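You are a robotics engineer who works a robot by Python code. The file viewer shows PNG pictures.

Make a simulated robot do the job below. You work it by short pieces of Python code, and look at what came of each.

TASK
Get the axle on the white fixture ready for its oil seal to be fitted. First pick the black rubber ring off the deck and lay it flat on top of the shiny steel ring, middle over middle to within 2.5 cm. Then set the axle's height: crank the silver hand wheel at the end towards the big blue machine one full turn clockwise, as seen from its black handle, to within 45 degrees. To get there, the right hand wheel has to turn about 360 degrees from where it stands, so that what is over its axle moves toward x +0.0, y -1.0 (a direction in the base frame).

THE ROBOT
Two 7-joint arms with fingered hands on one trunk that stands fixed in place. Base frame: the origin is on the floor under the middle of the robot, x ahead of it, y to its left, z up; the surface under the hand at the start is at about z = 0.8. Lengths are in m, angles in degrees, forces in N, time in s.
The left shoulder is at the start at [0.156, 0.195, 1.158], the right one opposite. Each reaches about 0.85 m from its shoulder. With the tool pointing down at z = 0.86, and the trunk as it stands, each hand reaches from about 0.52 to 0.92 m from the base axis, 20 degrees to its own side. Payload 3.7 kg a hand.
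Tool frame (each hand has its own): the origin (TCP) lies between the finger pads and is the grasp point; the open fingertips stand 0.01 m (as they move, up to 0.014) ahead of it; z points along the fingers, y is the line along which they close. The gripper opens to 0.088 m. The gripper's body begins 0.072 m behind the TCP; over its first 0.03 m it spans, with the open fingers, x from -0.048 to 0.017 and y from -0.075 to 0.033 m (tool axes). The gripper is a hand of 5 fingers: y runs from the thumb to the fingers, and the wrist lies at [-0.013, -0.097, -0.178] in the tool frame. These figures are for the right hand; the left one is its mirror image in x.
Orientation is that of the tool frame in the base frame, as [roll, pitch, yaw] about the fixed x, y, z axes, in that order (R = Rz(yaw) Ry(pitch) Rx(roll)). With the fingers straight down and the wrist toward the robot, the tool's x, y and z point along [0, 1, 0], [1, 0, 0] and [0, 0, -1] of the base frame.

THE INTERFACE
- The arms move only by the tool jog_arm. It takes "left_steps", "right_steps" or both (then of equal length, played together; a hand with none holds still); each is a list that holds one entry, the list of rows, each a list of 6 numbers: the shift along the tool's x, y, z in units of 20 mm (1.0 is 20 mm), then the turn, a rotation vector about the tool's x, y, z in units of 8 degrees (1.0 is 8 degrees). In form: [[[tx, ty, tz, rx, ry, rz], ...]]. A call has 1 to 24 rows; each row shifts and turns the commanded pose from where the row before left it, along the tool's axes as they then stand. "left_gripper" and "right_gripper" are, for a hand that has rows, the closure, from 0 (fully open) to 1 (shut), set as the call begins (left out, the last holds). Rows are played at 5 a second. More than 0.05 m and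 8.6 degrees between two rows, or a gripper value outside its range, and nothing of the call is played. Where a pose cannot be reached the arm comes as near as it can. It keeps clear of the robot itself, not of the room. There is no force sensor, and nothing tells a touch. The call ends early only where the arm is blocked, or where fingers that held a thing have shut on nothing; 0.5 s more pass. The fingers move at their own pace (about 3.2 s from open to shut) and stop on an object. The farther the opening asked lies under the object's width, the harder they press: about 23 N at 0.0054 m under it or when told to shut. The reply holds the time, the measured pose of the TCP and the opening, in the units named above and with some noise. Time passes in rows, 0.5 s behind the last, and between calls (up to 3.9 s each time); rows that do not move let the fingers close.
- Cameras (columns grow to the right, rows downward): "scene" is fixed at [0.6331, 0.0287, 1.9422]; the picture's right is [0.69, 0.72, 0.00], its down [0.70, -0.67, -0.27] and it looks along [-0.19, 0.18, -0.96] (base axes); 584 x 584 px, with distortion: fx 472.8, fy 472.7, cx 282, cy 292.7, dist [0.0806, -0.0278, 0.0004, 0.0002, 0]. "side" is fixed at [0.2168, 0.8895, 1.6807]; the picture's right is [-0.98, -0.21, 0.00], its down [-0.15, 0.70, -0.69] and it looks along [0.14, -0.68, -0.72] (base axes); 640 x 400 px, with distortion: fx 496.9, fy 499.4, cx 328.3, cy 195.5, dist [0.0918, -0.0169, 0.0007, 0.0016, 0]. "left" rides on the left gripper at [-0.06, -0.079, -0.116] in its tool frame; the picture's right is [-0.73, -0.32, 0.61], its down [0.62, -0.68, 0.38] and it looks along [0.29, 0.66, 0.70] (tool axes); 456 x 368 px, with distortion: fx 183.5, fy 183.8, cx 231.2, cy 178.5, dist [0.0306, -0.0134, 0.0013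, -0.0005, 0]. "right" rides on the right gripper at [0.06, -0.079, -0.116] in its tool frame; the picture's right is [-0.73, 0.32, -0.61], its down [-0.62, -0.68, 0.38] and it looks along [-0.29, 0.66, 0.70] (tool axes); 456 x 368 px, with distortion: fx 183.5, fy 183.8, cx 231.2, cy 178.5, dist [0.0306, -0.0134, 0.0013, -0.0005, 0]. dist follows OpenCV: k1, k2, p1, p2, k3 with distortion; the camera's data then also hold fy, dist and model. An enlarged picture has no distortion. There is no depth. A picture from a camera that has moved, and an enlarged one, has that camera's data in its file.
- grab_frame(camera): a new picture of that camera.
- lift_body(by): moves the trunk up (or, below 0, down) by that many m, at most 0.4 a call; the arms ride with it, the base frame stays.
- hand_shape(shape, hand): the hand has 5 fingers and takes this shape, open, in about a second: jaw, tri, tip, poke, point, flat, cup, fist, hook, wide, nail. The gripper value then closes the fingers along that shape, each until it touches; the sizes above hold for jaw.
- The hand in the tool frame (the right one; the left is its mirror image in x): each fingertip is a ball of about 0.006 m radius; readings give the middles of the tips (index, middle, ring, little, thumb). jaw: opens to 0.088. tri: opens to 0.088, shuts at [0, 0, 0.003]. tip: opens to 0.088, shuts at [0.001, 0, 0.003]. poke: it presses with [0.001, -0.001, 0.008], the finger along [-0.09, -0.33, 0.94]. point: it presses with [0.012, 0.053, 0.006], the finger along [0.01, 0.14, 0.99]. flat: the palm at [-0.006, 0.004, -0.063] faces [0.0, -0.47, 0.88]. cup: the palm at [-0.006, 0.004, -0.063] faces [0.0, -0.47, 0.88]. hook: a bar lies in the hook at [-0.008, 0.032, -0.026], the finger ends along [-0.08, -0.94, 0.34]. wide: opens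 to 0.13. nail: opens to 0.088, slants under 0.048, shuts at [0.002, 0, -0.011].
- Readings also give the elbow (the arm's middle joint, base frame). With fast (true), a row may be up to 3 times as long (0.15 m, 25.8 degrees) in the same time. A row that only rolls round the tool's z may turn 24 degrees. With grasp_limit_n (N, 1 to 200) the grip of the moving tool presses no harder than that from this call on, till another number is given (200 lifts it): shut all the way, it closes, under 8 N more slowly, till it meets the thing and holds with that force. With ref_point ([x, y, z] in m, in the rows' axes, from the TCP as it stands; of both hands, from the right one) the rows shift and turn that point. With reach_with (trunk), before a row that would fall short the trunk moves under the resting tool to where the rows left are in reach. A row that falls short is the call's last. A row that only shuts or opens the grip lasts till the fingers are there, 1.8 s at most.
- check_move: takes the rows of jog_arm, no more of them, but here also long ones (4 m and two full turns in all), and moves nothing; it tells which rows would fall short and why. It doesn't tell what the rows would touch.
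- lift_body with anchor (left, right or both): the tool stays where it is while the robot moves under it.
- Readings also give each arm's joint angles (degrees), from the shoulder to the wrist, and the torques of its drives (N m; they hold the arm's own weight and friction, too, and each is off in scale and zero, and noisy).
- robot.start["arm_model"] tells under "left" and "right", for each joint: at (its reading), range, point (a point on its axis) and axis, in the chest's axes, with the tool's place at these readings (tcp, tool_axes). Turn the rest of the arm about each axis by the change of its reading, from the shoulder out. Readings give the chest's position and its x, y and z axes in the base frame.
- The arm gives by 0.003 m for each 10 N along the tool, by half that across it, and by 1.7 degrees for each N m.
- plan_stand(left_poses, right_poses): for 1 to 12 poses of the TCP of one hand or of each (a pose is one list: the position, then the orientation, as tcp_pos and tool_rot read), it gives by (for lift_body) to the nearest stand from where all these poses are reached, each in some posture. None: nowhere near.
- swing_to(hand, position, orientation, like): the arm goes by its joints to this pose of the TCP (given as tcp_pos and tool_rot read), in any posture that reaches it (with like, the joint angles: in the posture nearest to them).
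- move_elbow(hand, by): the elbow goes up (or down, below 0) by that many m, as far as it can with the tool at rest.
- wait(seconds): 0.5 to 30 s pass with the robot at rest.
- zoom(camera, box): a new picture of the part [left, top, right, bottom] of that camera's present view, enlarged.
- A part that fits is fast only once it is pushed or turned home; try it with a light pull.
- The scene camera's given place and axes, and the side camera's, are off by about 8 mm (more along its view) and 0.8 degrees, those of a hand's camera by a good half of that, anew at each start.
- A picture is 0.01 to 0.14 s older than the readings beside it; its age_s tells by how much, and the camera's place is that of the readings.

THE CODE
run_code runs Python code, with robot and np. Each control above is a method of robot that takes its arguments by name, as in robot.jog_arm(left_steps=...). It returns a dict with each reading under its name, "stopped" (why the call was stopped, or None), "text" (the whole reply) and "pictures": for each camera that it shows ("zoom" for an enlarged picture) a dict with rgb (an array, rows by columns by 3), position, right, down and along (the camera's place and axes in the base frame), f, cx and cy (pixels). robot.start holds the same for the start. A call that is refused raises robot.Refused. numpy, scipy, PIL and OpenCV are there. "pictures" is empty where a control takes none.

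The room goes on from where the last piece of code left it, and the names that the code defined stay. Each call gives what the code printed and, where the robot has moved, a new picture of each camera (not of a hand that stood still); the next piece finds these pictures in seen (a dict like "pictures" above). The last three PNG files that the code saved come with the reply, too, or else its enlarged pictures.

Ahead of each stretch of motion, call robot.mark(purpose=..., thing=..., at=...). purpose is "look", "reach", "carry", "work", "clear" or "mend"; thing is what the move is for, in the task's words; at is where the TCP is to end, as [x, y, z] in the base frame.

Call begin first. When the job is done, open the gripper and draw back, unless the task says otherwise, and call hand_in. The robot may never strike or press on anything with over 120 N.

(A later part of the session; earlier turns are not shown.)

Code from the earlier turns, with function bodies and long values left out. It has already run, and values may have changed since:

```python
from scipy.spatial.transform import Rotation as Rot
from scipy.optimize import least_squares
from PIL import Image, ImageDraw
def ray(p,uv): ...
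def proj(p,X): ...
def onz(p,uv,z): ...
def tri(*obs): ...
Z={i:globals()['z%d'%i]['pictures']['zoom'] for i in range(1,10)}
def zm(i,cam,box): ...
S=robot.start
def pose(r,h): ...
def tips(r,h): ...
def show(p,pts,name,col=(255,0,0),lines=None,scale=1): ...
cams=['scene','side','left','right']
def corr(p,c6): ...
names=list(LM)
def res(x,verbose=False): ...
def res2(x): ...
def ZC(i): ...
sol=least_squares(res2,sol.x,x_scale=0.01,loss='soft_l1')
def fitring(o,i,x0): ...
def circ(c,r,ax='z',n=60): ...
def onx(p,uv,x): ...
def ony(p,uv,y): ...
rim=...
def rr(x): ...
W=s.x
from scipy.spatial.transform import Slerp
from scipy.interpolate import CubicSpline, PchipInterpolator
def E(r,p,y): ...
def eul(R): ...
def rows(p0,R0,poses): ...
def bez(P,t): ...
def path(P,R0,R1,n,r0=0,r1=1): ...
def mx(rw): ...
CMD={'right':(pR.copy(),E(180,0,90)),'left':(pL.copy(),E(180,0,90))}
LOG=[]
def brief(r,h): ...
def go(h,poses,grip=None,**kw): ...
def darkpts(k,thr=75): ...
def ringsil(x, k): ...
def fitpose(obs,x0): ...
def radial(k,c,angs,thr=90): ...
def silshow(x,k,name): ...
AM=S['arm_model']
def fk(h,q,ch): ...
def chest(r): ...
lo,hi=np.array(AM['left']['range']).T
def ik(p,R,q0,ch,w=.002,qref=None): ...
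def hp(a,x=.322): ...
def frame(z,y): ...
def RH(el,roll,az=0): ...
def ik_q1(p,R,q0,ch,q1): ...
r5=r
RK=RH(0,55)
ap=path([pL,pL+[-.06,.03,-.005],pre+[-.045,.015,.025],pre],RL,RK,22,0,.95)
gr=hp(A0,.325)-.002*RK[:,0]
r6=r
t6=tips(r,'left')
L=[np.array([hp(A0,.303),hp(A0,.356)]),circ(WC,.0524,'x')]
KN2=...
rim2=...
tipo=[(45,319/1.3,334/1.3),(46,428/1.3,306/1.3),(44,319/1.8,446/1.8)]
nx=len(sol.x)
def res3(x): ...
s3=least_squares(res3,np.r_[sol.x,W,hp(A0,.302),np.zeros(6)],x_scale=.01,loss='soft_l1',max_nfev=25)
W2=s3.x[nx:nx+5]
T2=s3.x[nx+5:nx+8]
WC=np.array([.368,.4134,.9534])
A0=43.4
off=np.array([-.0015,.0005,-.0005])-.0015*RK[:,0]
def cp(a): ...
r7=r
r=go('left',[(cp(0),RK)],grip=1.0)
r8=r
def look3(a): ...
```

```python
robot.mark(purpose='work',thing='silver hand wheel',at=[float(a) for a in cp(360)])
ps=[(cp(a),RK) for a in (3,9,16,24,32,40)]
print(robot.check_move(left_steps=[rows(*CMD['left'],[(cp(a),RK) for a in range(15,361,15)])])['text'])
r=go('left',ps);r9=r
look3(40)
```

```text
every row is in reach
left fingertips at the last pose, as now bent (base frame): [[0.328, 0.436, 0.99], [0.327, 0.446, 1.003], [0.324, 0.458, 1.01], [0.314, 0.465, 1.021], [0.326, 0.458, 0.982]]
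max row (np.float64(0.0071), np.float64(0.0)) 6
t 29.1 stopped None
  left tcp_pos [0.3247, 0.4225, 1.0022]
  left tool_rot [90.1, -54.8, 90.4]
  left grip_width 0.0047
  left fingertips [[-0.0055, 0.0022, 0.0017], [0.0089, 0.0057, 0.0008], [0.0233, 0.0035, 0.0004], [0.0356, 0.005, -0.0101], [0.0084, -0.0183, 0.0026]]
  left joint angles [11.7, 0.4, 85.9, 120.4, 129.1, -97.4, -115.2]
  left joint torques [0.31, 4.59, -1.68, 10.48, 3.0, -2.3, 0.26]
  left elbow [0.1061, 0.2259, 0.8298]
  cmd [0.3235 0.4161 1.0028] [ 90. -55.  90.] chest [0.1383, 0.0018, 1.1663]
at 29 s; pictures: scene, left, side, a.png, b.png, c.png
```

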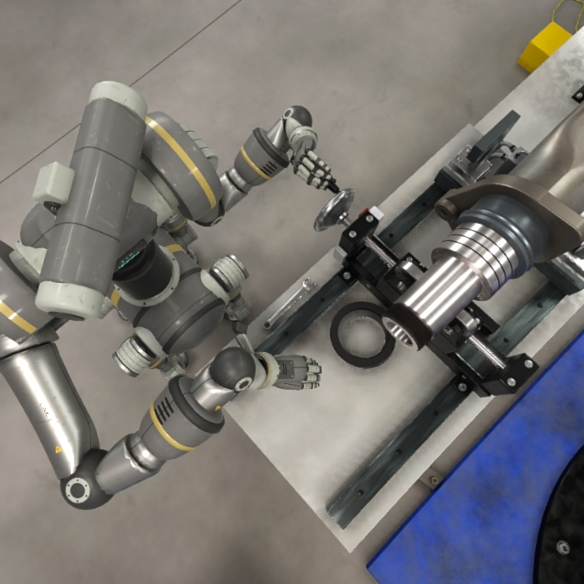

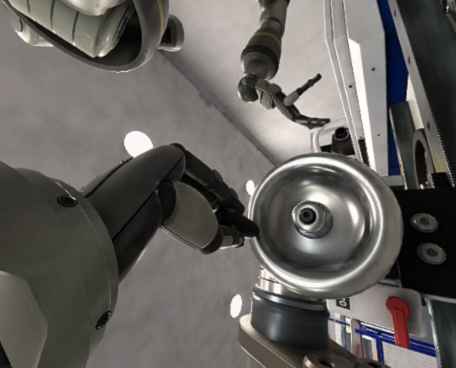

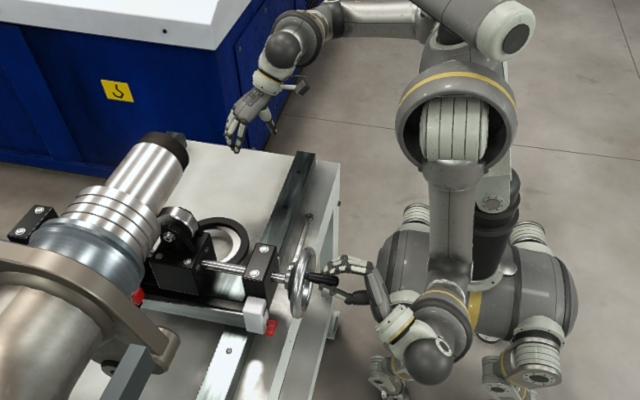

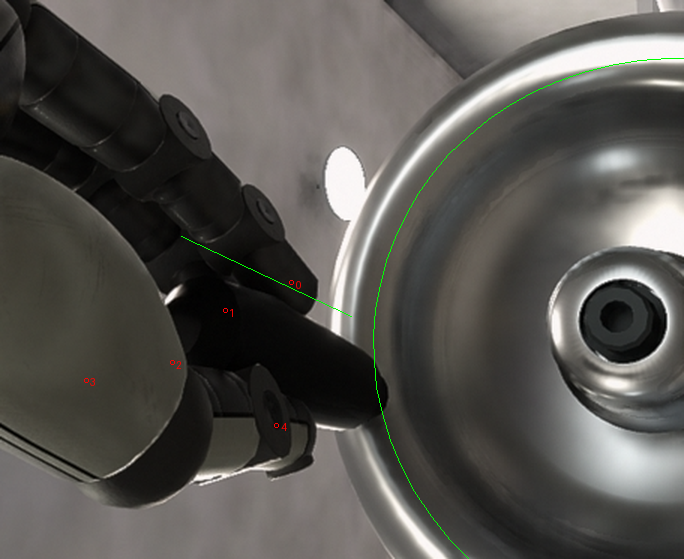

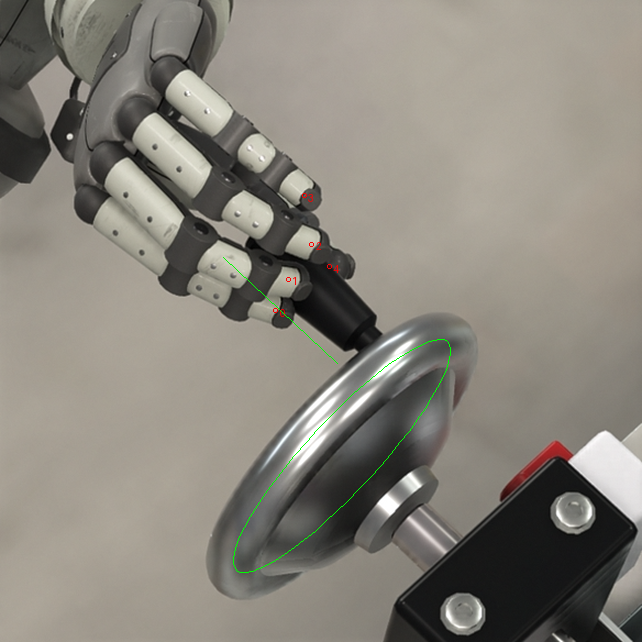

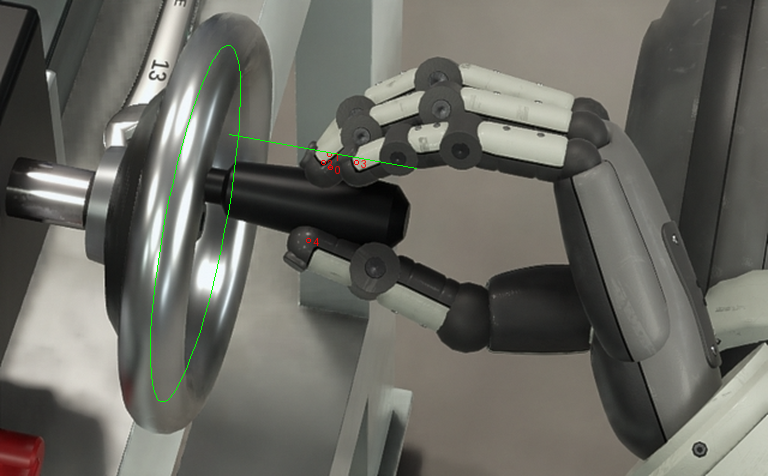

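```python
print(tri((ZC(50),(405/1.2,222/1.2)),(ZC(50),(405/1.2,222.1/1.2))) if 0 else '')
for k,uv,x in [(50,(406/1.2,222/1.2),.302),(50,(215/1.2,186/1.2),.356),(49,(368/1.1,338/1.1),.356)]:
    P=onx(ZC(k),uv,x);print(P.round(4),np.hypot(*(P[1:]-WC[1:])).round(4),np.degrees(np.arctan2(*(P[1:]-WC[1:]))).round(1))
def jac(r,h,P):
    m=AM[h];q=r[h+'_joint angles'];cpos,cR=chest(r);Rr=np.eye(3);t=np.zeros(3);J=[]
    for i in range(7):
        a=np.array(m['axis'][i]);p=np.array(m['point'][i]);A=cR@Rr@a;O=cpos+cR@(Rr@p+t)
        J.append(np.r_[np.cross(A,P-O),A])
        Ri=Rot.from_rotvec(a*np.radians(q[i]-m['at'][i])).as_matrix();t=t+Rr@(p-Ri@p);Rr=Rr@Ri
    return np.array(J)
def gravreg(r,h):
    # point masses at upper arm, elbow, wrist, hand
    p,R,pts=fk(h,r[h+'_joint angles'],chest(r));cols=[]
    for P,n in ((pts[3],3),(pts[5],5),(p+R@[0,-.04,-.1],7)):
        c=jac(r,h,P)[:,2]*9.81;c[n:]=0;cols.append(c)
    return np.array(cols).T
free=[S,r5,r6,r7];sg=np.array([.5,.5,.4,.4,.12,.12,.08])
mm=np.linalg.lstsq(np.vstack([gravreg(x,'left')/sg[:,None] for x in free]),np.concatenate([np.array(x['left_joint torques'])/sg for x in free]),rcond=None)[0];print(mm)
for x in free: print((np.array(x['left_joint torques'])-gravreg(x,'left')@mm).round(2))
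def wrench(r,P):
    d=np.array(r['left_joint torques'])-gravreg(r,'left')@mm;J=jac(r,'left',P)
    F=-np.linalg.lstsq(J[:,:3]/sg[:,None],d/sg,rcond=None)[0];F4=-np.linalg.lstsq(J[:,:4]/sg[:,None],d/sg,rcond=None)[0]
    print('force on hand',F.round(1),'resid',(d+J[:,:3]@F).round(2),'with Mx',F4.round(2));return F
wrench(r8,hp(43,.328));wrench(r9,hp(20,.328))
p9,R9=pose(r9,'left');print('handle in tool',R9.T@(hp(20,.328)-p9))
zm(51,'side',[235,285,295,345]);zm(52,'scene',[325,195,445,315])
Image.fromarray(np.c_[Z[23]['rgb'].transpose(2,0,1),Z[52]['rgb'].transpose(2,0,1)].transpose(1,2,0)).save('a.png');Image.fromarray(Z[51]['rgb']).save('b.png')
print(r9['text'])
```

```text
[0.302  0.4308 0.9987] 0.0486 21.0
[0.356  0.4334 1.003 ] 0.0535 22.0
[0.356  0.4312 1.0029] 0.0526 19.7
[2.8366843  1.34935802 0.88152908]
[ 0.21  0.14  0.47  0.35 -0.02  0.06 -0.25]
[ 0.12  0.37  0.46  0.46 -0.04  0.09 -0.26]
[ 1.09 -0.88  0.33 -0.   -0.13  0.05 -0.19]
[ 0.51 -0.45  0.69  0.1  -0.11  0.07 -0.18]
force on hand [ 1.7 -0.1 -0.5] resid [ 0.86 -0.17  0.27 -0.16 -0.01 -0.11 -0.2 ] with Mx [ 1.75 -0.29 -0.49 -0.22]
force on hand [ 1.5 18.9 -4.1] resid [ 0.85 -1.    0.32  0.09 -0.02 -0.05 -0.18] with Mx [ 1.61 18.75 -4.07 -0.16]
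handle in tool [ 0.00427324 -0.00724493  0.00337129]
time_s: 29.1
left_tcp_pos: [0.3247, 0.4225, 1.0022]
left_tool_rot: [90.1, -54.8, 90.4]
left_grip_width: 0.0047
left_shape: jaw
left_fingertips: [[-0.0055, 0.0022, 0.0017], [0.0089, 0.0057, 0.0008], [0.0233, 0.0035, 0.0004], [0.0356, 0.005, -0.0101], [0.0084, -0.0183, 0.0026]]
left_joint angles: [11.7, 0.4, 85.9, 120.4, 129.1, -97.4, -115.2]
left_joint torques: [0.31, 4.59, -1.68, 10.48, 3.0, -2.3, 0.26]
left_elbow: [0.1061, 0.2259, 0.8298]
right_tcp_pos: [0.5612, 0.0914, 0.9786]
right_tool_rot: [179.9, -0.1, 140.1]
right_grip_width: 0.0834
right_shape: jaw
right_fingertips: [[0.0058, 0.0497, 0.0015], [-0.0086, 0.0502, 0.0026], [-0.0227, 0.0496, -0.0003], [-0.0371, 0.048, -0.0176], [-0.0001, -0.0504, 0.0008]]
right_joint angles: [95.8, 21.4, -73.7, 112.5, 58.3, -75.3, 37.6]
right_joint torques: [17.62, 0.98, 7.22, 1.44, -0.44, 0.58, -0.03]
right_elbow: [0.4686, -0.2901, 1.0826]
left joints allow a turn about the tool's z of: [80.0, -60.0]
trunk travel left (down, up): [-0.18, 0.236]
chest position: [0.1383, 0.0018, 1.1663]
chest axes: [[0.9335, -0.0008, -0.3587], [0.0, 1.0, -0.0022], [0.3587, 0.0021, 0.9335]]
at 29 s; pictures: a.png, b.png
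```

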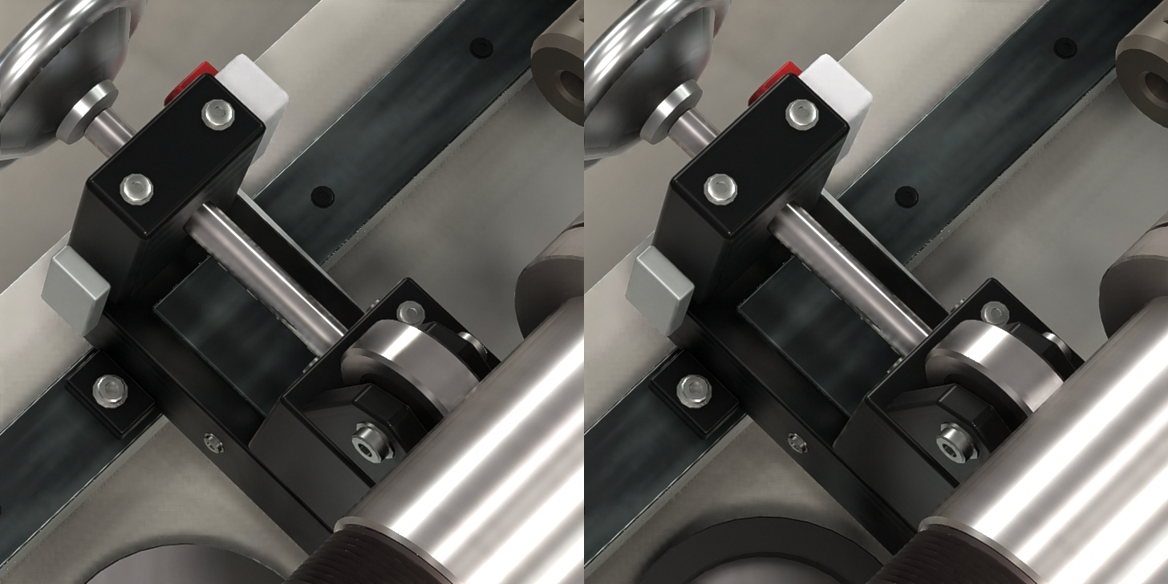

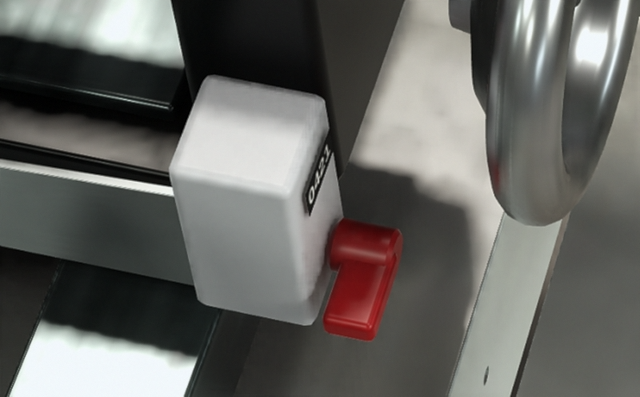

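```python
# finger joints from the side picture, on their tool-x planes
def ontool(k,uv,r,xt):
    p,R=pose(r,'left');o,v=ray(ZC(k),uv);o=R.T@(o-p);v=R.T@v;return o+v*(xt-o[0])/v[0]
for n,uv,xt in [('little DIP',(398,160),.042),('little PIP',(460,150),.044),('little MCP',(582,156),.038),('ring PIP',(441,107),.029),('ring MCP',(588,128),.021),('ring DIP',(360,135),.029),('thumb IP',(374,267),.011),('thumb MCP',(465,318),-.003)]:
    print(n,ontool(50,np.array(uv)/1.2,r9,xt).round(4))
hk=np.array([.022,.012,-.047])   # handle middle in the tool frame
qn=np.array(r9['left_joint angles']);ch=chest(r9)
def RHK(side,phi,tilt):
    # x_tool = side*X; phi: turn about X from fingers-down; tilt: wrist leans away from the wheel
    x=np.array([side,0,0.]);z=np.array([0,0,-1.]);R=E(phi,0,0)@np.c_[x,np.cross(z,x),z]
    w=R@(np.array([0,-.097,-.178])-hk*[0,1,1]);w/=np.linalg.norm(w)
    return Rot.from_rotvec(np.cross(w,[-1,0,0])*np.radians(tilt)).as_matrix()@R
mid=(lo+hi)/2
for side in (1,-1):
  for phi in range(-180,180,30):
    R=RHK(side,phi,15);ang=np.degrees(Rot.from_matrix(R@RK.T).magnitude())
    ps=[(hp(a,.33)-R@hk,R) for a in range(21,-340,-30)]
    st=robot.plan_stand(left_poses=[[*map(float,p),*map(float,eul(R))] for p,_ in ps[:12]])['text']
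    c=robot.check_move(left_steps=[rows(*CMD['left'],[(CMD['left'][0]-[.06,0,0],RK),(ps[0][0]-[.06,0,0],R)]+ps)])['text'].split('\n')[0]
    pc_=np.r_[.33,WC[1:]]-R@hk;q,e=ik(pc_,R,qn,ch,w=.01,qref=np.r_[mid[:4],qn[4],0,qn[6]])
    print(side,phi,'turn',round(ang),'wrist',(pc_+R@[.013,-.097,-.178]).round(2),st,'|',c[:70],'|',q.round(0),round(e,1))
```

```text
little DIP [ 0.042   0.0075 -0.0217]
little PIP [ 0.044   0.0128 -0.0378]
little MCP [ 0.038   0.0168 -0.0695]
ring PIP [ 0.029   0.0234 -0.0295]
ring MCP [ 0.021   0.0247 -0.0692]
ring DIP [ 0.029   0.0123 -0.009 ]
thumb IP [ 0.011  -0.0223 -0.0168]
thumb MCP [-0.003  -0.0321 -0.0427]
1 -180 turn 160 wrist [0.28 0.31 0.83] by: 0.0 | left hand would fall short: row 2, 3, 4, 5, 6, 7, 8, 9, 10, 11, 12, 13 | [ 17. -23.  64. 114. 164. -59. -12.] 44.6
1 -150 turn 137 wrist [0.28 0.39 0.79] by: 0.0 | left hand would fall short: row 5, 6, 7, 8 (row 5: the arm would meet  | [ 17. -20.  64. 107. 164. -80. -22.] 0.0
1 -120 turn 116 wrist [0.28 0.47 0.8 ] by: 0.0 | every row is in reach | [  8.  -1.  55.  98. 164. -99. -40.] 0.0
1 -90 turn 98 wrist [0.28 0.54 0.85] by: 0.0 | every row is in reach | [ -10.   27.   39.   95.  164. -103.  -75.] 0.0
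1 -60 turn 84 wrist [0.28 0.57 0.93] by: 0.0 | every row is in reach | [-27.  44.  42. 100. 154. -97. -96.] 0.0
1 -30 turn 79 wrist [0.28 0.57 1.01] by: 0.0 | every row is in reach | [-32.  45.  55. 110. 131. -92. -94.] 0.0
1 0 turn 82 wrist [0.28 0.52 1.08] by: 0.0 | every row is in reach | [-34.  43.  63. 125. 106. -91. -88.] 0.0
1 30 turn 94 wrist [0.28 0.44 1.11] by: 0.1 | left hand would fall short: row 5, 6, 7, 8 (row 5: joint 4 at its end  | [-29.  42.  64. 140.  78. -98. -82.] 0.0
1 60 turn 111 wrist [0.28 0.36 1.11] by: 0.1 | left hand would fall short: row 2, 3, 4, 5, 6, 7, 8, 9, 10, 11, 12, 13 | [ -35.   54.   58.  144.   57. -101.  -73.] 36.0
1 90 turn 132 wrist [0.28 0.29 1.06] by: 0.1 | left hand would fall short: row 2, 3, 4, 5, 6, 7, 8, 9, 10, 11, 12, 13 | [ -66.   88.   53.  144.   26. -115.  -35.] 58.1
1 120 turn 154 wrist [0.28 0.25 0.98] by: 0.1 | left hand would fall short: row 2, 3, 4, 5, 6, 7, 8, 9, 10, 11, 12, 13 | [  -2.  -23.   28.  144.  -72.  -46. -122.] 22.6
1 150 turn 177 wrist [0.28 0.26 0.9 ] by: 0.1 | left hand would fall short: row 2, 3, 4, 5, 6, 7, 8, 9, 10, 11, 12, 13 | [  -4.  -23.   52.  138.  -14.    7. -172.] 79.1
-1 -180 turn 88 wrist [0.29 0.52 0.83] by: 0.0 | left hand would fall short: row 2, 3, 4, 5, 6, 7, 8, 9, 10, 11, 12, 13 | [  46.   -7.   95.  103.  140. -115. -172.] 54.5
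-1 -150 turn 103 wrist [0.29 0.57 0.9 ] by: 0.0 | left hand would fall short: row 2, 3, 4, 5, 6, 7, 8, 9, 10, 11, 12, 13 | [  35.   -0.   84.  112.  141. -115. -172.] 112.7
-1 -120 turn 123 wrist [0.29 0.58 0.98] by: 0.0 | left hand would fall short: row 2, 3, 4, 5, 6, 7, 8, 9, 10, 11, 12, 13 | [  22.   14.   74.  125.  134. -115. -172.] 165.0
-1 -90 turn 145 wrist [0.29 0.54 1.06] by: 0.0 | left hand would fall short: row 2, 3, 4, 5, 6, 7, 8, 9, 10, 11, 12, 13 | [   9.   43.   58.  144.  114. -115. -172.] 188.3
-1 -60 turn 167 wrist [0.29 0.47 1.11] by: 0.0 | left hand would fall short: row 2, 3, 4, 5, 6, 7, 8, 9, 10, 11, 12, 13 | [  22.   73.   12.  144.   94. -115. -172.] 179.1
-1 -30 turn 169 wrist [0.29 0.39 1.12] by: 0.1 | left hand would fall short: row 2, 3, 4, 5, 6, 7, 8, 9, 10, 11, 12, 13 | [  -9.   40.   51.  144.   60. -115.   96.] 12.6
-1 0 turn 146 wrist [0.29 0.31 1.08] by: 0.1 | left hand would fall short: row 2, 3, 4, 5, 6, 7, 8, 9, 10, 11, 12, 13 | [ 57. -23.  59. 144. -49. -98.  -7.] 48.9
-1 30 turn 125 wrist [0.29 0.26 1.01] by: 0.1 | left hand would fall short: row 2, 3, 4, 5, 6, 7, 8, 9, 10, 11, 12, 13 | [  7. -23.  25. 144. -62. -62.  43.] 34.9
-1 60 turn 105 wrist [0.29 0.25 0.93] by: 0.1 | left hand would fall short: row 2, 3, 4, 5, 6, 7, 8, 9, 10, 11, 12, 13 | [ 103.  -23.  147.  141.   74.  -71. -123.] 25.1
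-1 90 turn 89 wrist [0.29 0.29 0.85] by: 0.0 | left hand would fall short: row 3, 4, 5, 6, 7, 8 (row 3: the arm would | [  91.  -23.  144.  124.  106.  -86. -145.] 0.0
-1 120 turn 80 wrist [0.29 0.36 0.8 ] by: 0.0 | every row is in reach | [  68.  -23.  121.  110.  126.  -94. -162.] 0.0
-1 150 turn 80 wrist [0.29 0.44 0.79] by: 0.0 | left hand would fall short: row 7, 8, 9, 10, 11, 12 (row 7: joint 6, 7 | [  59.  -12.  110.   98.  134. -114. -172.] 0.0
at 29 s; pictures: scene, side
```

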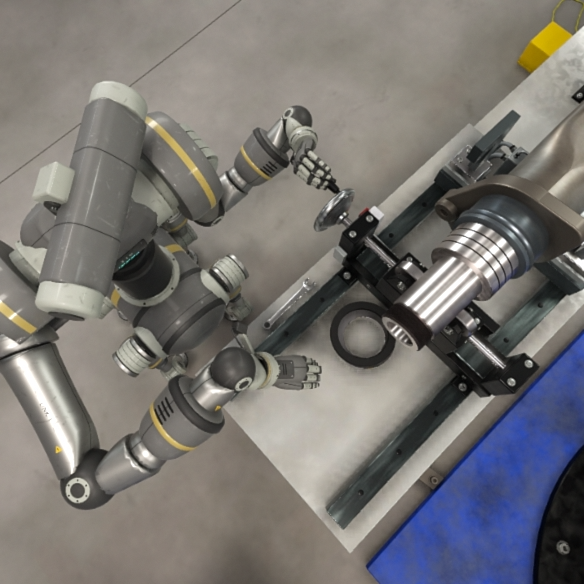

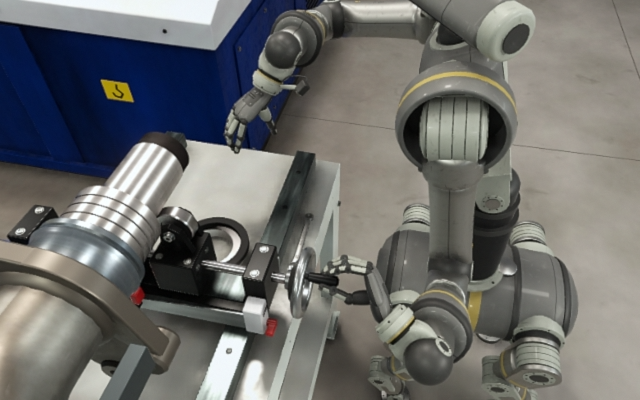

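```python
TH=21.0
RH2=RHK(1,-25,6)
hk=np.array([.022,.014,-.046])
def hpose(th,x=.324,h=hk): return hp(th,x)-RH2@h
pc,Rc=CMD['left'];rel=cp(A0-TH+1)
pre2=hpose(TH,.255,hk+[0,0,.010])
ps=[(pc+(rel-pc)*f,RK) for f in (.4,.85,1,1,1)]
ps+=path([rel,rel+[-.06,0,0],rel+[-.088,0,-.005],pre2],RK,RH2,19,.2,1)
rw=rows(pc,Rc,ps);print(mx(rw),pre2,eul(RH2))
# spread the turn evenly in time instead
sl=Slerp([0,1],Rot.from_matrix([RK,RH2]))
n=19;tt=np.arange(1,n+1)/n
wp=PchipInterpolator([0,.06,.27,.65,.94,1],[0,.03,.3,.75,.985,1])(tt);wr=PchipInterpolator([0,.16,.24,.9,1],[0,0,.05,.94,1])(tt)
ps=ps[:5]+[(bez([rel,rel+[-.06,0,0],rel+[-.088,0,-.005],pre2],a),sl(np.clip(b,0,1)).as_matrix()) for a,b in zip(wp,wr)]
rw=rows(pc,Rc,ps);print(mx(rw))
def seg(a,b,n=5): return np.linspace(a,b,n)
hand=np.vstack([seg([x,.027,z],[x2,.04,-.03]) for x,x2,z in[(-.005,-.01,.003),(.009,.006,.003),(.023,.022,0),(.036,.04,-.01)]]+[seg([x,.04,-.03],[x,.025,-.069]) for x in(-.012,.006,.022,.04)]+[seg([0,-.027,.003],[-.003,-.04,-.043]),seg([.04,.017,-.069],[.04,-.05,-.11])])
ob=np.r_[circ(WC,.0529,'x'),[hp(TH,x) for x in np.linspace(.308,.36,9)]]
print(np.round([np.linalg.norm((p+hand@R.T)[:,None]-ob[None],axis=2).min()-.017 for p,R in ps],3))
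print(robot.check_move(left_steps=[rw])['text'].split('\n')[0])
print(robot.check_move(left_steps=[rows(pc,Rc,ps[5::2]+[(hpose(a),RH2) for a in range(21,-345,-30)])])['text'].split('\n')[0])
ps_re=ps
```

```text
(np.float64(0.0083), np.float64(8.19)) [0.23507716 0.42723512 0.96171881] [154.87882738  -2.55439917   5.43089316]
(np.float64(0.0114), np.float64(7.36))
[0.002 0.008 0.01  0.01  0.01  0.01  0.01  0.011 0.015 0.019 0.024 0.028 0.032 0.033 0.033 0.033 0.032 0.028 0.026 0.025 0.025 0.025 0.025 0.023]
every row is in reach
every row is in reach
at 29 s; pictures: scene, side
```

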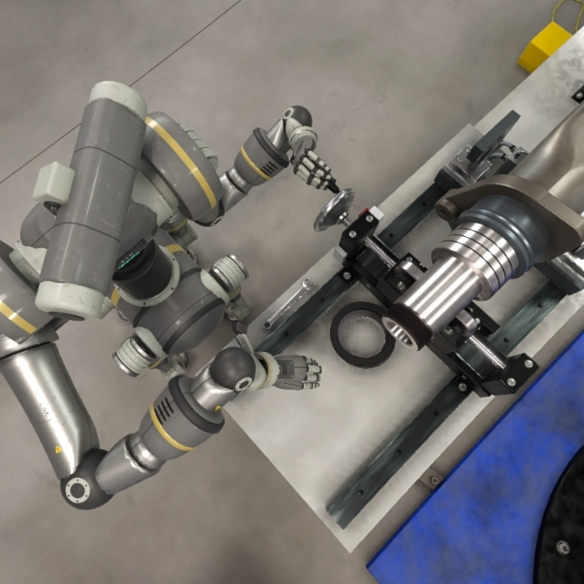

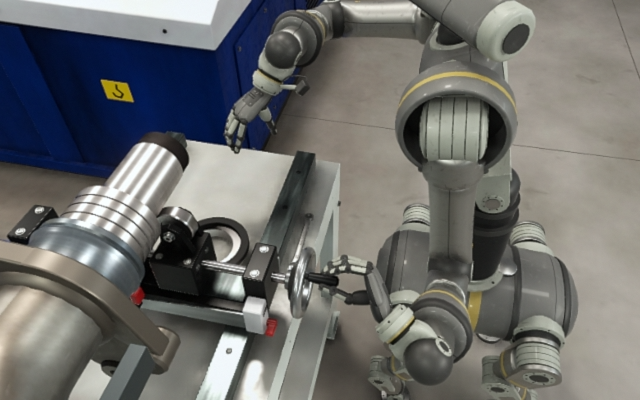

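```python
robot.mark(purpose='mend',thing='black handle of the silver hand wheel',at=[float(a) for a in hpose(TH)])
r=go('left',ps_re,grip=.3)
if r['stopped'] is None:
    r=robot.hand_shape(shape='hook',hand='left');LOG.append(r);brief(r,'left')
r10=r
def look4(th):
    L=[np.array([hp(th,.2),hp(th,.356)]),circ(WC,.0529,'x')];t=tips(LOG[-1],'left')
    zm(48,'left',[90,90,330,285]);zm(49,'scene',[250,110,380,240]);zm(50,'side',[275,225,455,338])
    show(ZC(48),t,'a.png',lines=[np.linspace(hp(th,.24),hp(th,.356),5)],scale=1.6);show(ZC(49),t,'b.png',lines=L,scale=1.3);show(ZC(50),t,'c.png',lines=L,scale=1.3)
look4(TH)
```

```text
max row (np.float64(0.0114), np.float64(7.36)) 24
t 34.2 stopped None
  left tcp_pos [0.2349, 0.4274, 0.9613]
  left tool_rot [155.0, -2.5, 5.6]
  left grip_width 0.0617
  left fingertips [[-0.0049, 0.0369, 0.0031], [0.0091, 0.0372, 0.0024], [0.0231, 0.0368, 0.0007], [0.0364, 0.0368, -0.0113], [0.0006, -0.0379, 0.0021]]
  left joint angles [-43.6, 42.9, 72.4, 111.8, 136.0, -107.9, -94.5]
  left joint torques [-3.75, 6.04, 7.15, 1.6, 0.62, -0.01, -0.15]
  left elbow [-0.0414, 0.4418, 1.0556]
  cmd [0.2351 0.4272 0.9617] [154.9  -2.6   5.4] chest [0.1386, 0.0009, 1.1641]
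t 35.8 stopped None
  left tcp_pos [0.235, 0.4274, 0.9614]
  left tool_rot [154.8, -2.7, 5.6]
  left grip_width 0.04
  left fingertips [[-0.0073, 0.029, -0.0119], [0.0094, 0.0336, -0.0071], [0.0237, 0.0275, -0.0134], [0.0395, 0.0202, -0.0233], [-0.0406, 0.0412, -0.0359]]
  left joint angles [-43.6, 42.8, 72.4, 111.8, 136.0, -107.8, -94.5]
  left joint torques [-3.53, 6.4, 7.38, 1.91, 0.69, 0.02, -0.17]
  left elbow [-0.0414, 0.4418, 1.0556]
  cmd [0.2351 0.4272 0.9617] [154.9  -2.6   5.4] chest [0.1385, 0.0009, 1.1641]
at 36 s; pictures: scene, left, side, a.png, b.png, c.png
```

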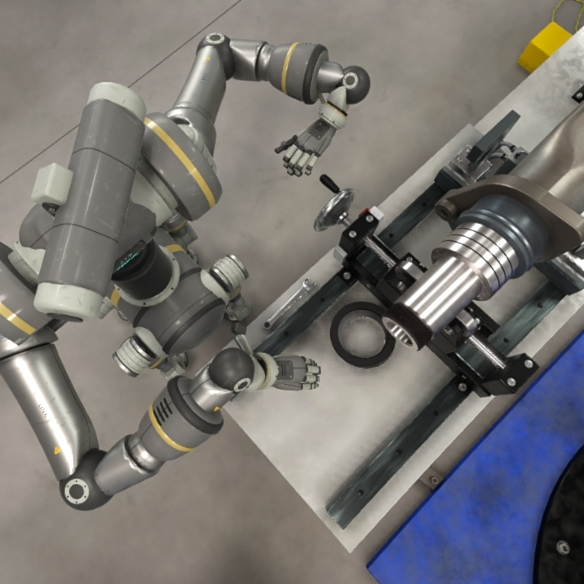

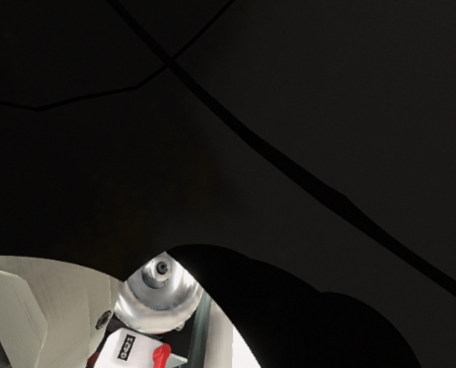

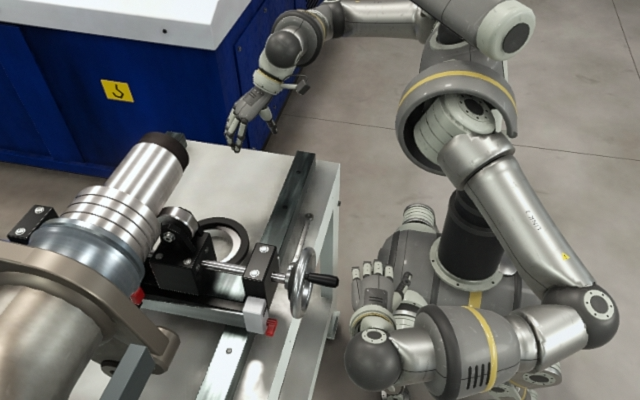

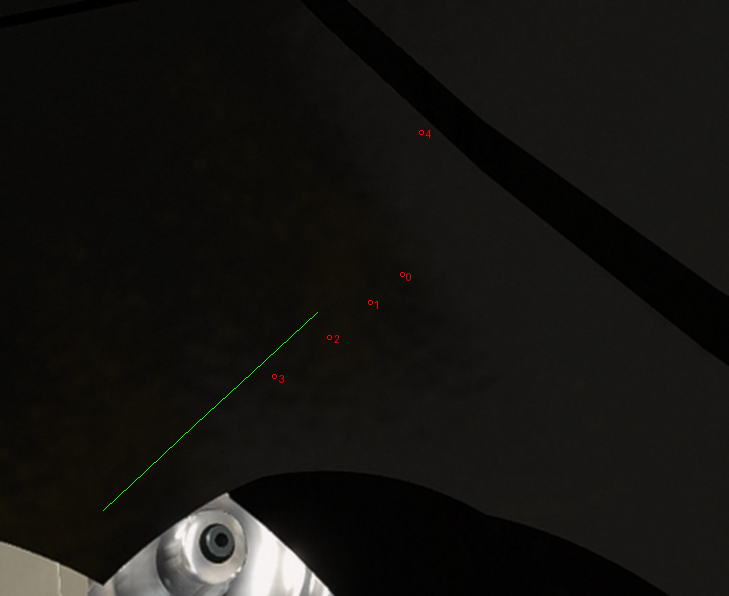

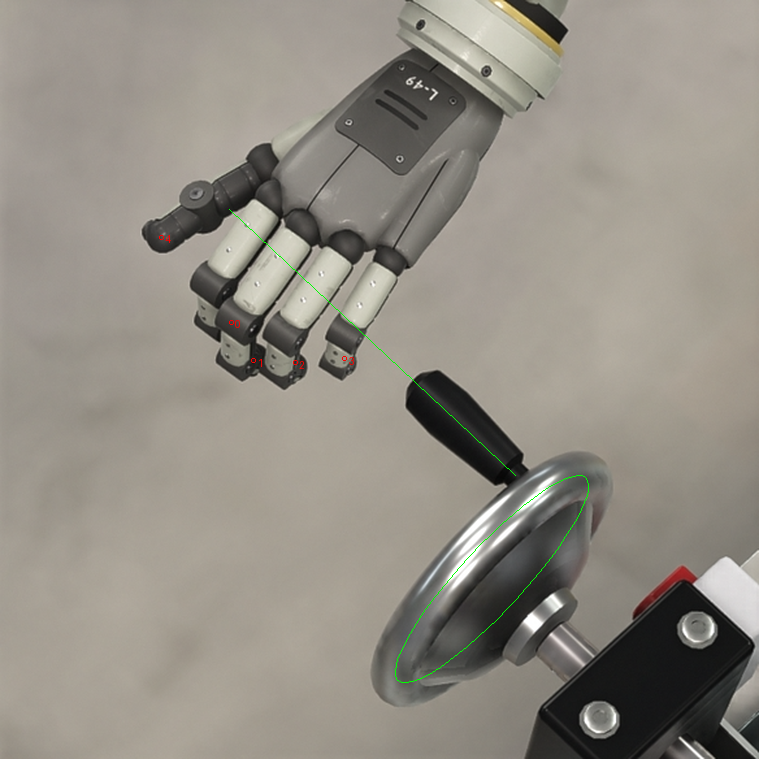

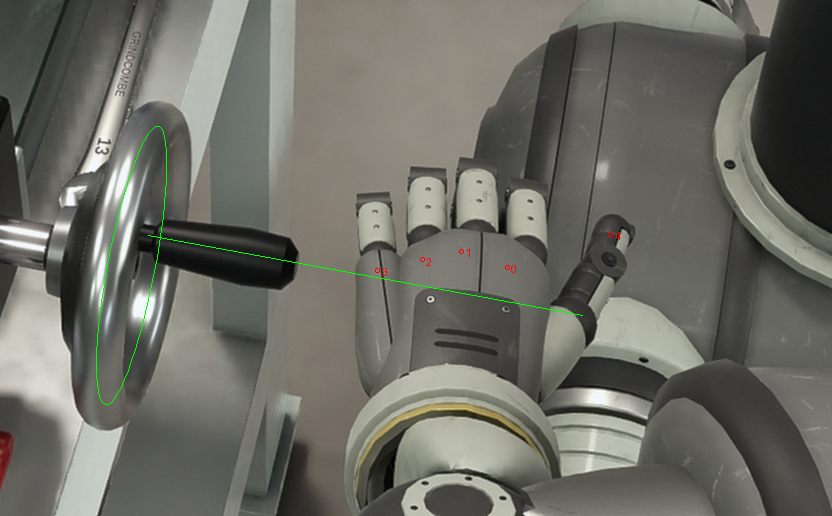

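```python
for k,uv,x in [(50,(297/1.3,265/1.3),.302),(50,(150/1.3,238/1.3),.356),(49,(515/1.3,476/1.3),.356),(49,(416/1.3,381/1.3),.302)]:
    P=onx(ZC(k),uv,x);print(P.round(4),np.hypot(*(P[1:]-WC[1:])).round(4),np.degrees(np.arctan2(*(P[1:]-WC[1:]))).round(1))
T,e=tri((ZC(50),(297/1.3,265/1.3)),(ZC(49),(418/1.3,383/1.3)));print(T,e,np.degrees(np.arctan2(*(T[1:]-WC[1:]))))
TH=21.0
hin=np.array([.022,.0068,-.0435]);hk=np.array([.022,.0125,-.0462])
pc,_=CMD['left']
K=np.array([pc,hpose(TH,.268,hin),hpose(TH,.29,hin),hpose(TH,.314,hin),hpose(TH,.324,hk)])
f=PchipInterpolator([0,3,5,7.5,11],K)
ps=[(f(i),RH2) for i in range(1,12)]
robot.mark(purpose='reach',thing='black handle of the silver hand wheel',at=[float(a) for a in K[-1]])
r=go('left',ps);r11=r
wrench(r,hp(TH,.328))
look4(TH)
```

```text
[0.302  0.429  0.9958] 0.0452 20.1
[0.356  0.4297 0.9968] 0.0463 20.6
[0.356  0.4314 1.0011] 0.051 20.7
[0.302  0.4326 1.0006] 0.0509 22.2
[0.3022 0.4324 1.0003] [0.0009, 0.0009] 22.05371954500114
max row (np.float64(0.0119), np.float64(0.0)) 11
t 38.5 stopped None
  left tcp_pos [0.3047, 0.4221, 0.9536]
  left tool_rot [154.9, -2.6, 5.6]
  left grip_width 0.0397
  left fingertips [[-0.0066, 0.0279, -0.0139], [0.0091, 0.0308, -0.009], [0.0234, 0.0255, -0.0126], [0.0392, 0.0179, -0.0262], [-0.0406, 0.041, -0.036]]
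  left joint angles [-38.7, 52.9, 64.1, 108.5, 135.4, -99.4, -92.7]
  left joint torques [-0.22, 8.16, 7.4, 1.69, 0.74, -0.02, -0.2]
  left elbow [0.009, 0.4756, 1.0569]
  cmd [0.305  0.4216 0.9531] [154.9  -2.6   5.4] chest [0.1381, 0.0009, 1.1646]
force on hand [-0.1 -0.5 -0.9] resid [ 0.69  0.19 -0.19 -0.13 -0.06 -0.01 -0.29] with Mx [ 0.1   0.02 -1.85 -0.29]
at 38 s; pictures: scene, left, side, a.png, b.png, c.png
```

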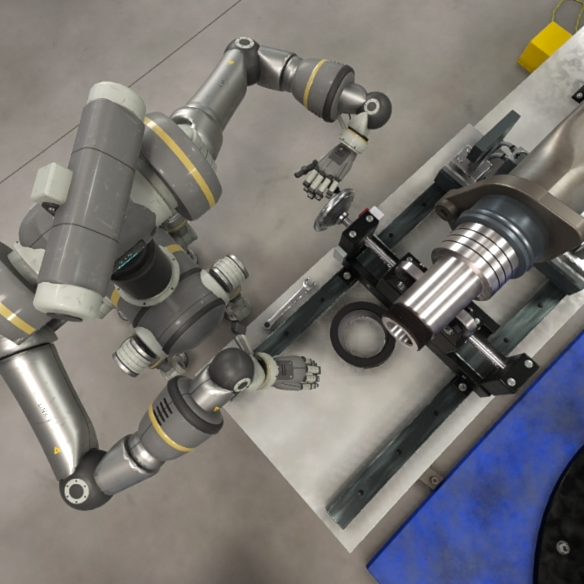

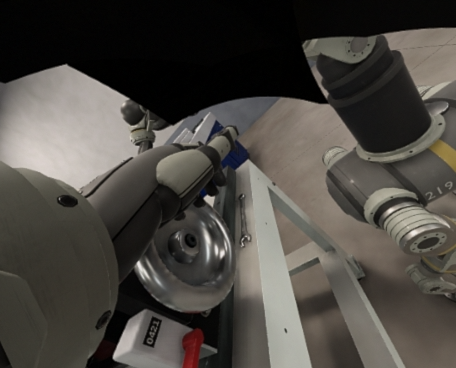

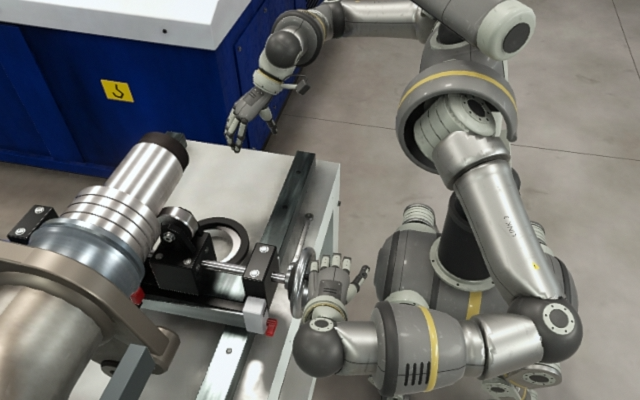

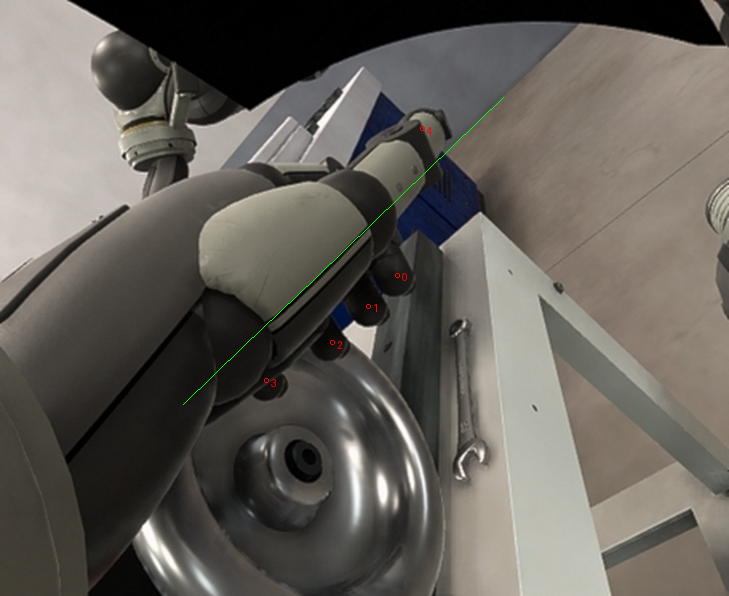

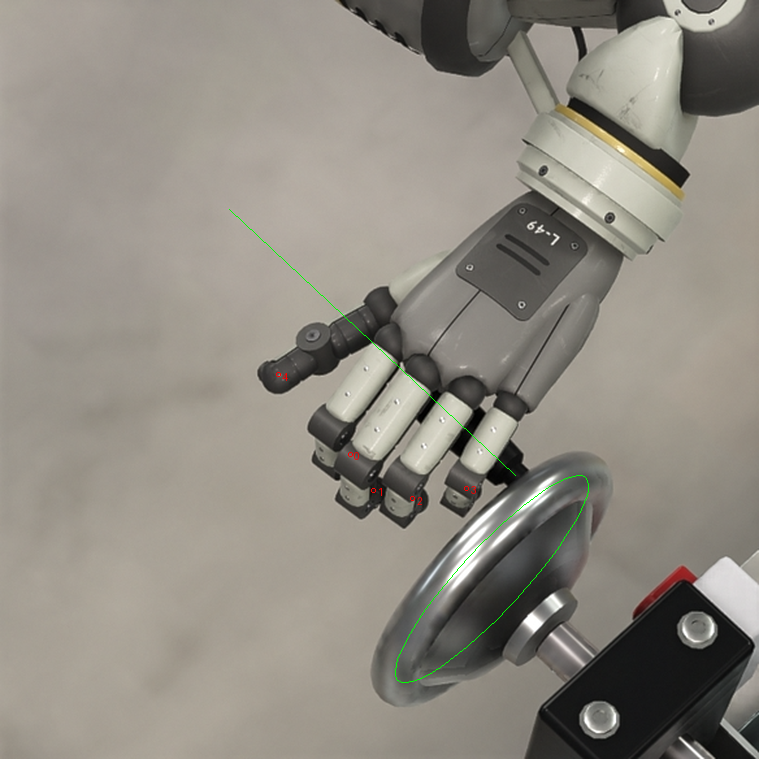

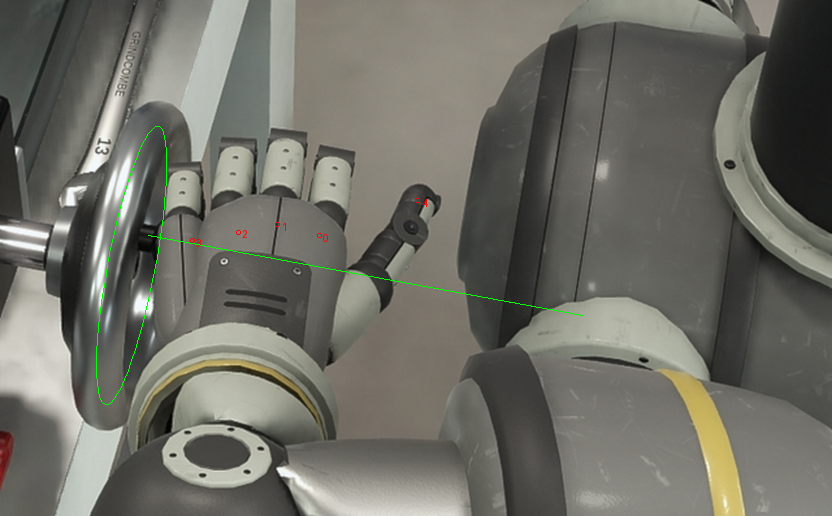

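```python
r=go('left',[CMD['left']],grip=1.0);r12=r
wrench(r,hp(TH,.328))
look4(TH)
p,R=pose(r,'left')
for x in (.306,.324,.342): print((R.T@(hp(TH,x)-p)).round(4))
```

```text
max row (np.float64(0.0), np.float64(0.0)) 1
t 40.6 stopped None
  left tcp_pos [0.3046, 0.4221, 0.9523]
  left tool_rot [154.9, -2.6, 5.5]
  left grip_width 0.0104
  left fingertips [[-0.0053, 0.0023, -0.0456], [0.0074, 0.0001, -0.0398], [0.0228, 0.0009, -0.0374], [0.037, 0.0043, -0.0339], [-0.0351, 0.0436, -0.0363]]
  left joint angles [-38.7, 52.9, 63.8, 108.5, 135.4, -99.4, -92.8]
  left joint torques [-0.36, 8.64, 8.83, 2.24, 1.2, 0.03, -0.13]
  left elbow [0.009, 0.4756, 1.0569]
  cmd [0.305  0.4216 0.9531] [154.9  -2.6   5.4] chest [0.1384, 0.001, 1.1645]
force on hand [-0.1 -0.9 -4.2] resid [-0.04  0.29  0.32  0.26 -0.1   0.01 -0.19] with Mx [ 0.09 -0.14 -5.57 -0.4 ]
[ 0.0045  0.0121 -0.0482]
[ 0.0224  0.0133 -0.0467]
[ 0.0403  0.0145 -0.0452]
at 41 s; pictures: scene, left, side, a.png, b.png, c.png
```

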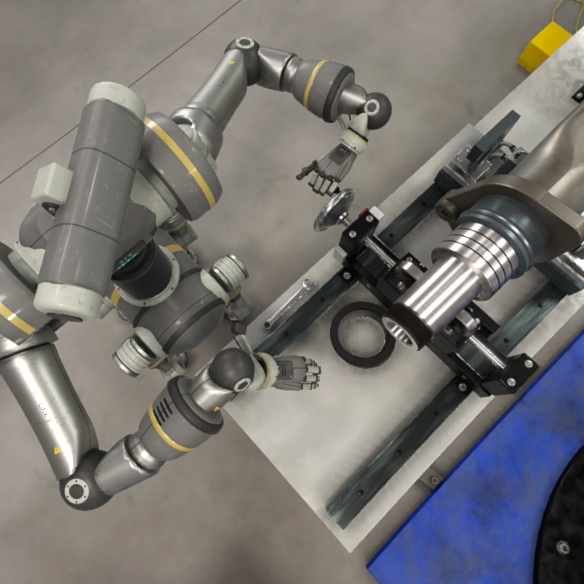

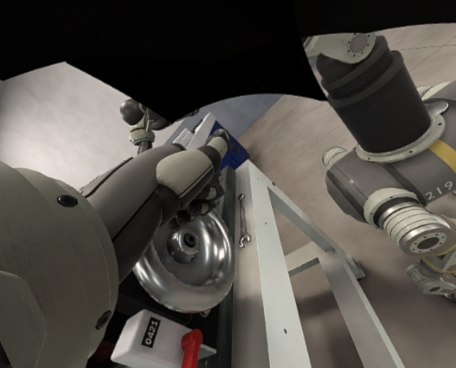

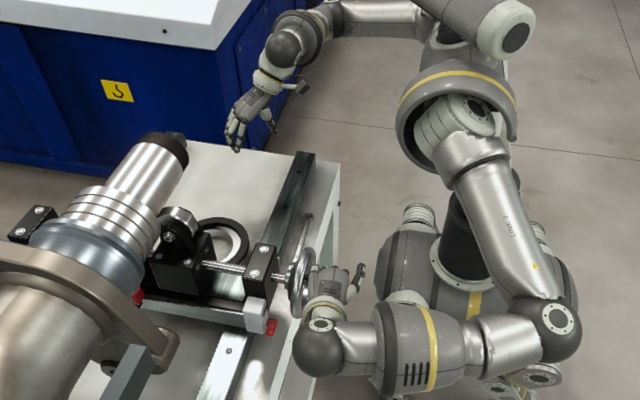

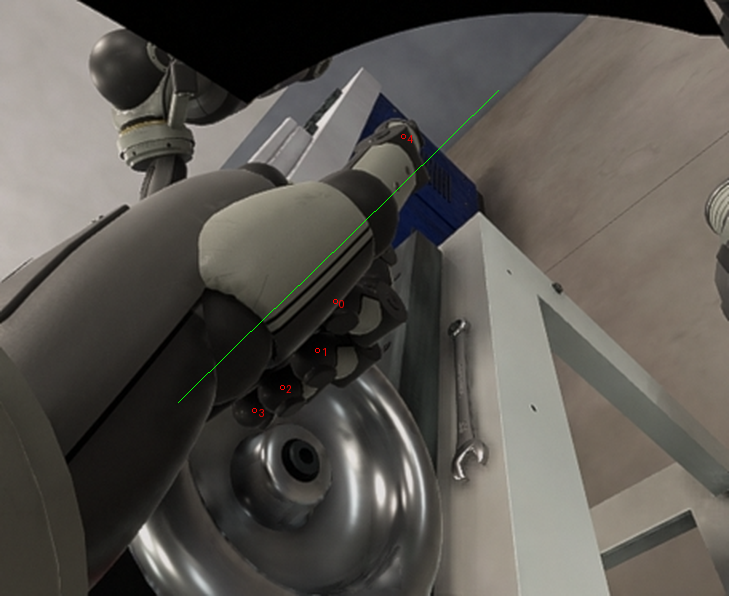

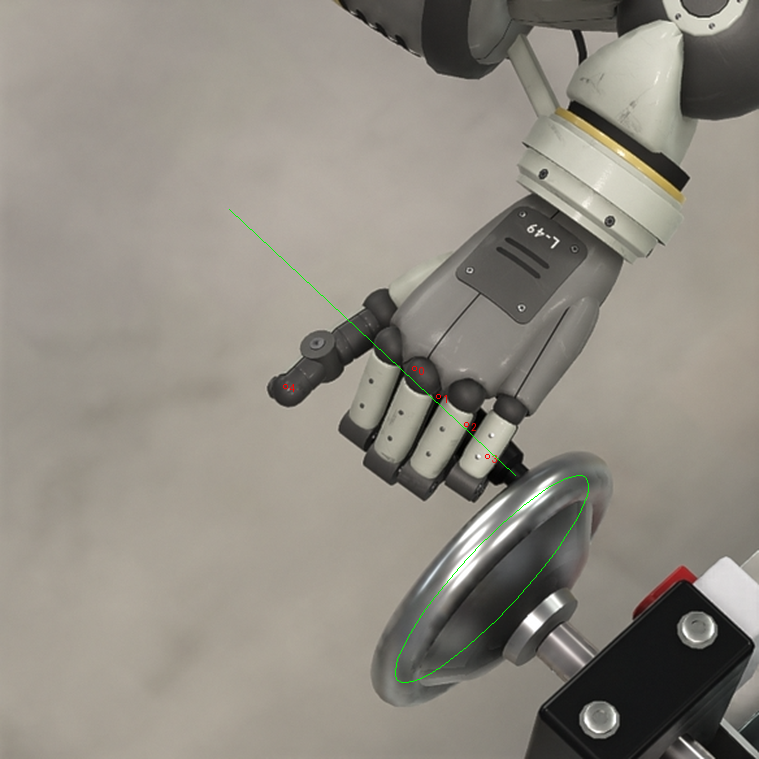

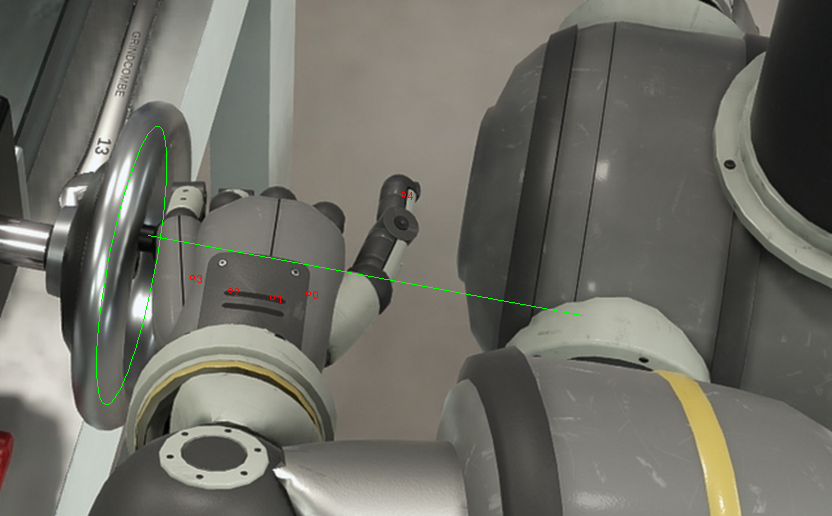

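```python
hk=np.array([.022,.0138,-.0478])
def crank(th,lead=.007,R=None):
    R=RH2 if R is None else R
    t=np.array([0,-np.cos(np.radians(th)),np.sin(np.radians(th))])
    return hp(th,.324)+lead*t-R@hk,R
robot.mark(purpose='work',thing='silver hand wheel',at=[float(a) for a in crank(A0-360)[0]])
ps=[crank(21,.003),crank(18)]+[crank(a) for a in (10,1,-8,-17,-26,-35)]
print(robot.check_move(left_steps=[rows(*CMD['left'],[crank(a) for a in np.linspace(10,-320,24)])])['text'].split('\n')[0])
r=go('left',ps);r13=r
def report(r,th):
    F=wrench(r,hp(th,.328));t=np.array([0,-np.cos(np.radians(th)),np.sin(np.radians(th))]);n=np.array([0,np.sin(np.radians(th)),np.cos(np.radians(th))])
    p,R=pose(r,'left');P=p+R@hk
    print('tangential',(F@t).round(1),'radial',(F@n).round(1),'grip point',P.round(4),'r',np.hypot(*(P[1:]-WC[1:])).round(4),'angle',np.degrees(np.arctan2(*(P[1:]-WC[1:]))).round(1))
report(r,-35);look4(-35)
```

```text
every row is in reach
max row (np.float64(0.0081), np.float64(0.0)) 8
t 42.7 stopped None
  left tcp_pos [0.3055, 0.3696, 0.9424]
  left tool_rot [155.2, -2.8, 5.5]
  left grip_width 0.0042
  left fingertips [[-0.0064, 0.001, -0.052], [0.0085, -0.0009, -0.0517], [0.0233, -0.0031, -0.0479], [0.0367, -0.0001, -0.0396], [-0.0327, 0.0434, -0.0359]]
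  left joint angles [-39.3, 50.1, 61.0, 119.0, 133.1, -92.0, -89.3]
  left joint torques [-2.4, 5.99, 5.51, 2.25, 0.09, -0.05, -0.07]
  left elbow [-0.0035, 0.4665, 1.052]
  cmd [0.305  0.3687 0.9413] [154.9  -2.6   5.4] chest [0.1378, 0.0003, 1.1654]
force on hand [0.1 1.5 4.8] resid [-0.16 -0.7   0.03  0.12 -0.02  0.08 -0.21] with Mx [ 0.13  1.69  4.37 -0.11]
tangential -4.0 radial 3.1 grip point [0.3243 0.379  0.9926] r 0.0522 angle -41.3
at 43 s; pictures: scene, left, side, a.png, b.png, c.png
```

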